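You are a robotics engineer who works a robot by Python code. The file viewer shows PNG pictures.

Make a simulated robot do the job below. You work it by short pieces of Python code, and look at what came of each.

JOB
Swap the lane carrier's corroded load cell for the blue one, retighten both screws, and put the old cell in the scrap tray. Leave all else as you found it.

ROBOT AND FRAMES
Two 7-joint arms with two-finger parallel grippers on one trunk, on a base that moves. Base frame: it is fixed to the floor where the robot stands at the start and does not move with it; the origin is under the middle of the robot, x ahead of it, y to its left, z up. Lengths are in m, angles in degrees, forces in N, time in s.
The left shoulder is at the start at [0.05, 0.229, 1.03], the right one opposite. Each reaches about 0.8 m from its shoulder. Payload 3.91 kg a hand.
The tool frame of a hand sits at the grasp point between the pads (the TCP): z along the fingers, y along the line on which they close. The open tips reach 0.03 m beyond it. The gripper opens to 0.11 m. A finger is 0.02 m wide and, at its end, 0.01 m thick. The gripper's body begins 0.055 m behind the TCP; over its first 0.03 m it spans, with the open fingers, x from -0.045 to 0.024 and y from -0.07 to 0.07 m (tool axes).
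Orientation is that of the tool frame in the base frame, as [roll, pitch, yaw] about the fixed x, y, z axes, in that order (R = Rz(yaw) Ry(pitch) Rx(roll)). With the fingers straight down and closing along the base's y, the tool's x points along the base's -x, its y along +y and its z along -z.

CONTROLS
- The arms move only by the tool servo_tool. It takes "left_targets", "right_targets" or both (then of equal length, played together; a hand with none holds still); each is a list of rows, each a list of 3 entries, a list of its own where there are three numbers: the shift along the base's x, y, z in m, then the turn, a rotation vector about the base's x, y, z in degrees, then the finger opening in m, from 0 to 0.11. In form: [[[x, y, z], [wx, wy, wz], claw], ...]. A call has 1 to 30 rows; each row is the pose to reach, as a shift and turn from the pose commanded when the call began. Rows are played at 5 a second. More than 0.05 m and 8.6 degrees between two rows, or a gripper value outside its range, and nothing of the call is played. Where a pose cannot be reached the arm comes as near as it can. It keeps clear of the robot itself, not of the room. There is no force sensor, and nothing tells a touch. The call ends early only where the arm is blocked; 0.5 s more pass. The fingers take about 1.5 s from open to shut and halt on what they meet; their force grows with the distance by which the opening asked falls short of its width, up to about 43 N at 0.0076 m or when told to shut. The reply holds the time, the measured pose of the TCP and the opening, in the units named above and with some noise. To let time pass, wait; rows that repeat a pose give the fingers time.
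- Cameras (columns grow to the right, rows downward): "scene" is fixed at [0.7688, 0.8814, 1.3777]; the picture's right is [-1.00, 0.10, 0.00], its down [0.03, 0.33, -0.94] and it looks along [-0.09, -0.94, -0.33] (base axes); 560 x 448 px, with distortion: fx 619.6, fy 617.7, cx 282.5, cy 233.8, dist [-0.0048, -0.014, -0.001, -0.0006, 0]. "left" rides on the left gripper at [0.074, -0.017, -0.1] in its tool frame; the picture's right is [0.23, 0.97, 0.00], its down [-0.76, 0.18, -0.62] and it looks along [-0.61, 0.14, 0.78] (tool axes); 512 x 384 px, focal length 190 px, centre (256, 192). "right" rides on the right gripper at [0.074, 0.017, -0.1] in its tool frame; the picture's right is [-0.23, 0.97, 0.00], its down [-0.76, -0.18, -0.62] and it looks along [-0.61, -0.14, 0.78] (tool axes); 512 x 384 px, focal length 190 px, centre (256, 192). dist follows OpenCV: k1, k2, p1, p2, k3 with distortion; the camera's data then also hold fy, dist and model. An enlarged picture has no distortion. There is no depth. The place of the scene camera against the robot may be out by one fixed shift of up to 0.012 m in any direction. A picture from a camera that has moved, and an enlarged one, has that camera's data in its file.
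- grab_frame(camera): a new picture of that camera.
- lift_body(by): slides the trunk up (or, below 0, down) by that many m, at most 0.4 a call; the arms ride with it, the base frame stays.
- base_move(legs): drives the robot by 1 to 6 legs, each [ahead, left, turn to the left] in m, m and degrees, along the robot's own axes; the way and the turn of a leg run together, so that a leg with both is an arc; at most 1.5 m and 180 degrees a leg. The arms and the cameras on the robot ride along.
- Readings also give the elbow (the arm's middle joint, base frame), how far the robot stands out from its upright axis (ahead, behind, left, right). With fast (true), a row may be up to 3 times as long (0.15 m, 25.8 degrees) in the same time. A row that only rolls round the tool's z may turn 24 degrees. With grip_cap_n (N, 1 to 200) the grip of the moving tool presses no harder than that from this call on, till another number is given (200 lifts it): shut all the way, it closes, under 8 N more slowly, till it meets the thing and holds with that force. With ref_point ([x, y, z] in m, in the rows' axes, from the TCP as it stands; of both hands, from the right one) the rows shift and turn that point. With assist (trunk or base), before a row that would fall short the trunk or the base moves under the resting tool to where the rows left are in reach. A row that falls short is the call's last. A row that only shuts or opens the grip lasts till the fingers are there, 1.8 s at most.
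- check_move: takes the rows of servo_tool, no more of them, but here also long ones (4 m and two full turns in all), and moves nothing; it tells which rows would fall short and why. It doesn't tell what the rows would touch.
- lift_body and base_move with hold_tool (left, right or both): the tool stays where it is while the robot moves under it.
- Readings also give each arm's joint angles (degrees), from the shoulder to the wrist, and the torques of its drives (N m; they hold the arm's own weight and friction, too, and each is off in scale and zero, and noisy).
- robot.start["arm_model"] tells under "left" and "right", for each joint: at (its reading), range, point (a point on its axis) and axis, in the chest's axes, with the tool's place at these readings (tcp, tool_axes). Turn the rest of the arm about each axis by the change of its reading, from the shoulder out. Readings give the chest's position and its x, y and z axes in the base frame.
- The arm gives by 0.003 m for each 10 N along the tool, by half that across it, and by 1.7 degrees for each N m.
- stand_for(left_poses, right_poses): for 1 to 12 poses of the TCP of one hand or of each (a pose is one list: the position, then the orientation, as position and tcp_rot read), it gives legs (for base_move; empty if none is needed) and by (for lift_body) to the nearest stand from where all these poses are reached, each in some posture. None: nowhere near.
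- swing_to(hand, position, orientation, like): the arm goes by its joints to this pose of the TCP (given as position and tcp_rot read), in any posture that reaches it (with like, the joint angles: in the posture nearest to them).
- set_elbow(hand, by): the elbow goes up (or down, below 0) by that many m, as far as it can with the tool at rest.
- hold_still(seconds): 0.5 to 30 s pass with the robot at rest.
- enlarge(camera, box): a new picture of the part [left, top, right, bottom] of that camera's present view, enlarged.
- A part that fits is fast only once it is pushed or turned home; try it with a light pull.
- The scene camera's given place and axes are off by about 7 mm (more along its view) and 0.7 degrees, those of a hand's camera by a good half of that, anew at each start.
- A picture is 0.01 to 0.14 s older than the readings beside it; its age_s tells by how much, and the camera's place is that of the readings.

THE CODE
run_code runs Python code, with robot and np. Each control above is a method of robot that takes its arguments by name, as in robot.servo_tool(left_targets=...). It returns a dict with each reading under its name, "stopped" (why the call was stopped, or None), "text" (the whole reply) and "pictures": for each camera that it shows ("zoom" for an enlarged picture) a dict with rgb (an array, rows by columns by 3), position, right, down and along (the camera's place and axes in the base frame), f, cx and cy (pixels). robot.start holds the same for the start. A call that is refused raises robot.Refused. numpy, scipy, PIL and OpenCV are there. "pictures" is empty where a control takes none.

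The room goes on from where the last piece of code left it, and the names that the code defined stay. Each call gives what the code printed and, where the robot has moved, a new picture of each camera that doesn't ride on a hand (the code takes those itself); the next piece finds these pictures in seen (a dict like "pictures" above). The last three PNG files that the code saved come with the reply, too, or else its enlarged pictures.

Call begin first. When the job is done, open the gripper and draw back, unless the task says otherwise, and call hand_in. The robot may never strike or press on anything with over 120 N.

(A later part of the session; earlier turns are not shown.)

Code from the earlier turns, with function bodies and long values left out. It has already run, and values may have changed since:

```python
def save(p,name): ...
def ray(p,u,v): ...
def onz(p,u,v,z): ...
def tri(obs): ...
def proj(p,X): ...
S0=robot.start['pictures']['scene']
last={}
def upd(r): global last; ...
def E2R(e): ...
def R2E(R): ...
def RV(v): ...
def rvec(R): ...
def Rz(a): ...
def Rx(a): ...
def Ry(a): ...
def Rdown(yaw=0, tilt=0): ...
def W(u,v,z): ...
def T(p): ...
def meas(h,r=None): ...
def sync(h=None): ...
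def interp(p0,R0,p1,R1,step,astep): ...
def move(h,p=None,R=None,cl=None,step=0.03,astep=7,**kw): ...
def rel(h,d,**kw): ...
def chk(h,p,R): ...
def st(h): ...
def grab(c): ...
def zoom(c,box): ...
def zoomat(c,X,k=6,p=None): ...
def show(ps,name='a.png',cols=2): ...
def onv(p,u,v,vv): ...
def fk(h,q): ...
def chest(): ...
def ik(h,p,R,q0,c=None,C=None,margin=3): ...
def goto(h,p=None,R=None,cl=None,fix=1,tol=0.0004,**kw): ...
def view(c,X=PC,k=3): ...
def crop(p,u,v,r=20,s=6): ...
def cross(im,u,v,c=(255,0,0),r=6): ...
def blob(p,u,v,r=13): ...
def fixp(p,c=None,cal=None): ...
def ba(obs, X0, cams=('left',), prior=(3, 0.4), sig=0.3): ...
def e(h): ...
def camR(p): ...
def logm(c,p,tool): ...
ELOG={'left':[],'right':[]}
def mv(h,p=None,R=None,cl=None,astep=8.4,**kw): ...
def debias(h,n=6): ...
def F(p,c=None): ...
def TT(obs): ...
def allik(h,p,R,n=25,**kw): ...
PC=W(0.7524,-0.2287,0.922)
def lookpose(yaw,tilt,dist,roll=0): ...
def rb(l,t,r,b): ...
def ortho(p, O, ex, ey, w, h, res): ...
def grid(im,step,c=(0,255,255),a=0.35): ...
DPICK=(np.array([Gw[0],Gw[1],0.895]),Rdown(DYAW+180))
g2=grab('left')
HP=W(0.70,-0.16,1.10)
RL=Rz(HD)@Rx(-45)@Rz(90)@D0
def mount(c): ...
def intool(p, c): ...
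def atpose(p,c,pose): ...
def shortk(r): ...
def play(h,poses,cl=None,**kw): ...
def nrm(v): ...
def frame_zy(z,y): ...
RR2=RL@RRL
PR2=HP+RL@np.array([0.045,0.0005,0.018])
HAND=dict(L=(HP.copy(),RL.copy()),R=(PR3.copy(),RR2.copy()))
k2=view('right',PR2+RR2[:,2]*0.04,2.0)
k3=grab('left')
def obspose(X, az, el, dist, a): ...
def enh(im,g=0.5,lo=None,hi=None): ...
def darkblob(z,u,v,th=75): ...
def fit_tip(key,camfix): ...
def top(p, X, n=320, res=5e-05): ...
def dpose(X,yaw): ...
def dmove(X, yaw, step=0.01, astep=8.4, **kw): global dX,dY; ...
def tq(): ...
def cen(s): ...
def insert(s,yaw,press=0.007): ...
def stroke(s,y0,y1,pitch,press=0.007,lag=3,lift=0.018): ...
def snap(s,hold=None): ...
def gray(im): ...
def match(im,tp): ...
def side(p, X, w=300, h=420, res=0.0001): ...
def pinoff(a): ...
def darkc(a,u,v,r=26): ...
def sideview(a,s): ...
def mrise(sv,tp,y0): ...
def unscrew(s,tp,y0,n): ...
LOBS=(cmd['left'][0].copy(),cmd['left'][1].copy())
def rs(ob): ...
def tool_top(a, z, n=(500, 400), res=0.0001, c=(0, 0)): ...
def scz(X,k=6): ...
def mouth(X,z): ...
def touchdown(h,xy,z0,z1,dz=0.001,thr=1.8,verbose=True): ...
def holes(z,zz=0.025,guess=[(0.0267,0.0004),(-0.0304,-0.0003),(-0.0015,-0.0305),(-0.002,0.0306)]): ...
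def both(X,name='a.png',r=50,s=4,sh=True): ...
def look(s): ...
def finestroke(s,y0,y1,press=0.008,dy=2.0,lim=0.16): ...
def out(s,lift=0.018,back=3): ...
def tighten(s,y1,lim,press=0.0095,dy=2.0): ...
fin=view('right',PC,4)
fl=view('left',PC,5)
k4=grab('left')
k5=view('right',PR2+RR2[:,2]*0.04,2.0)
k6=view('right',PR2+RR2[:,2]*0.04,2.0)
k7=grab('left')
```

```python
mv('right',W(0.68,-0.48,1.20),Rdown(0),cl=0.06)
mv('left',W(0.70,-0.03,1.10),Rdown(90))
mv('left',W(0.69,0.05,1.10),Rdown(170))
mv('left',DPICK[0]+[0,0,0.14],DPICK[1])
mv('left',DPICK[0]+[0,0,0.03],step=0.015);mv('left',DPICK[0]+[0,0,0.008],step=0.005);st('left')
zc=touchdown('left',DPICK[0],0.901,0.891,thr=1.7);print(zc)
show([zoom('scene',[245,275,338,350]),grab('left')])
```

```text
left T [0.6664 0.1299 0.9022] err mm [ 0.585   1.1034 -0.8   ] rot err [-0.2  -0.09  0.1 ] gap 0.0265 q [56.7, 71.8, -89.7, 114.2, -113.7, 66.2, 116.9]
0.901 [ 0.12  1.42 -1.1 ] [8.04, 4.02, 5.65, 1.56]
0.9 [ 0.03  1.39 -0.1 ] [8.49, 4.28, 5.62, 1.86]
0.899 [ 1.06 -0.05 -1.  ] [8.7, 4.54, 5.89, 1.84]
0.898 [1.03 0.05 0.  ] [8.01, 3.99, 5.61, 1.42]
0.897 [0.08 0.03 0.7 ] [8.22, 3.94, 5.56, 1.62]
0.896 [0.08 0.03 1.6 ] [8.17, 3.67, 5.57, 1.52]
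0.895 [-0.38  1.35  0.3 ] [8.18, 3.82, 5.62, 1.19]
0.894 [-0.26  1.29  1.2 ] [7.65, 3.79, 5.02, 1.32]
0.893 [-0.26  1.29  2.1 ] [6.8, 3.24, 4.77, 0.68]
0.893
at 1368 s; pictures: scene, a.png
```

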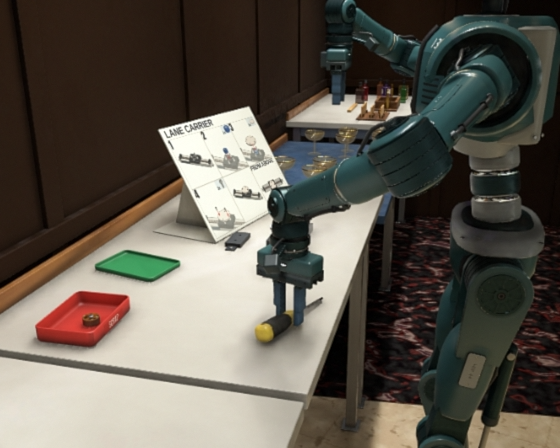

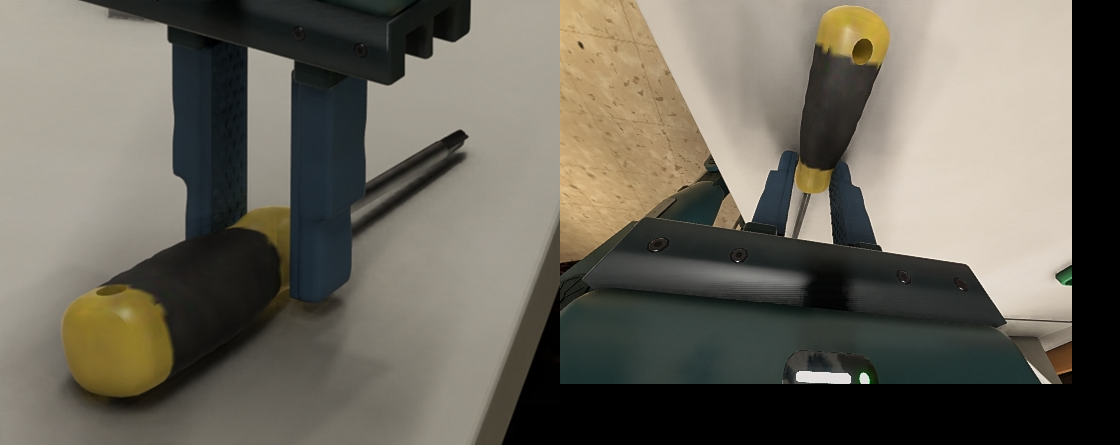

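```python
mv('left',np.r_[DPICK[0][:2],0.8945]);mv('left',cl=0.034);upd(robot.hold_still(seconds=0.8));mv('left',cl=0.06)
rel('left',[0,0,0.03],step=0.006);rel('left',[0,0,0.17],step=0.02,cl=0.11)
mv('left',W(0.66,0.10,1.20),Rdown(160));mv('left',W(0.66,0.08,1.22),Rdown(70))
mv('right',cl=0.11)
upd(robot.hold_still(seconds=2))
S=grab('scene')
z1=zoom('scene',[215,195,335,291]);z2=zoom('scene',[20,235,190,360]);z3=zoom('scene',[240,280,340,355])
d=np.abs(S['rgb'].astype(int)-S0['rgb'].astype(int)).max(2).clip(0,85)*3
show([z1,z2,z3,np.dstack([d]*3)])
```

```text
at 1382 s; pictures: scene, a.png
```

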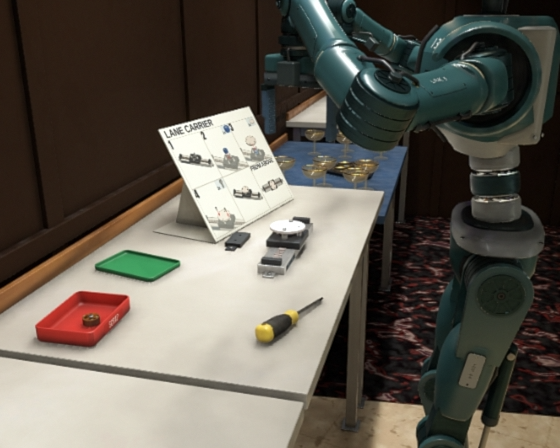

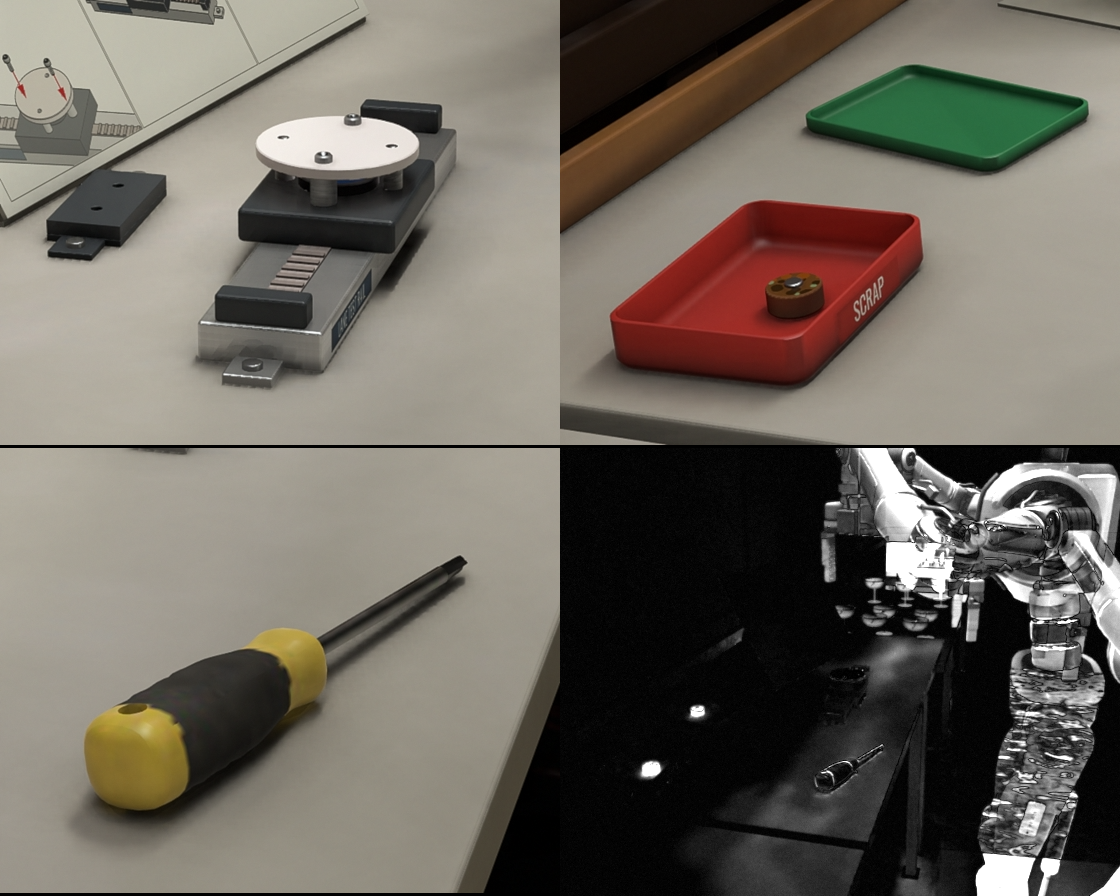

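```python
show([crop(S0,330,165,r=65,s=4),crop(S,330,165,r=65,s=4)])
print(last['left_finger_gap'],last['right_finger_gap'],T(last['left_position']),T(last['right_position']))
```

```text
0.1101 0.11 [0.6591 0.0807 1.2207] [ 0.6806 -0.4802  1.1995]
at 1382 s; pictures: a.png
```

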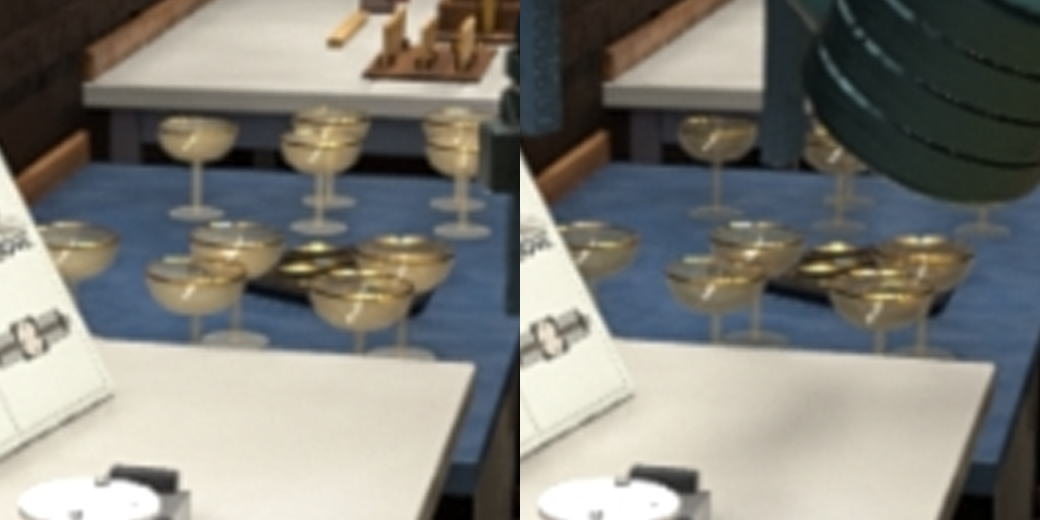

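Request:
hand_in()

```text
Handed in.
```

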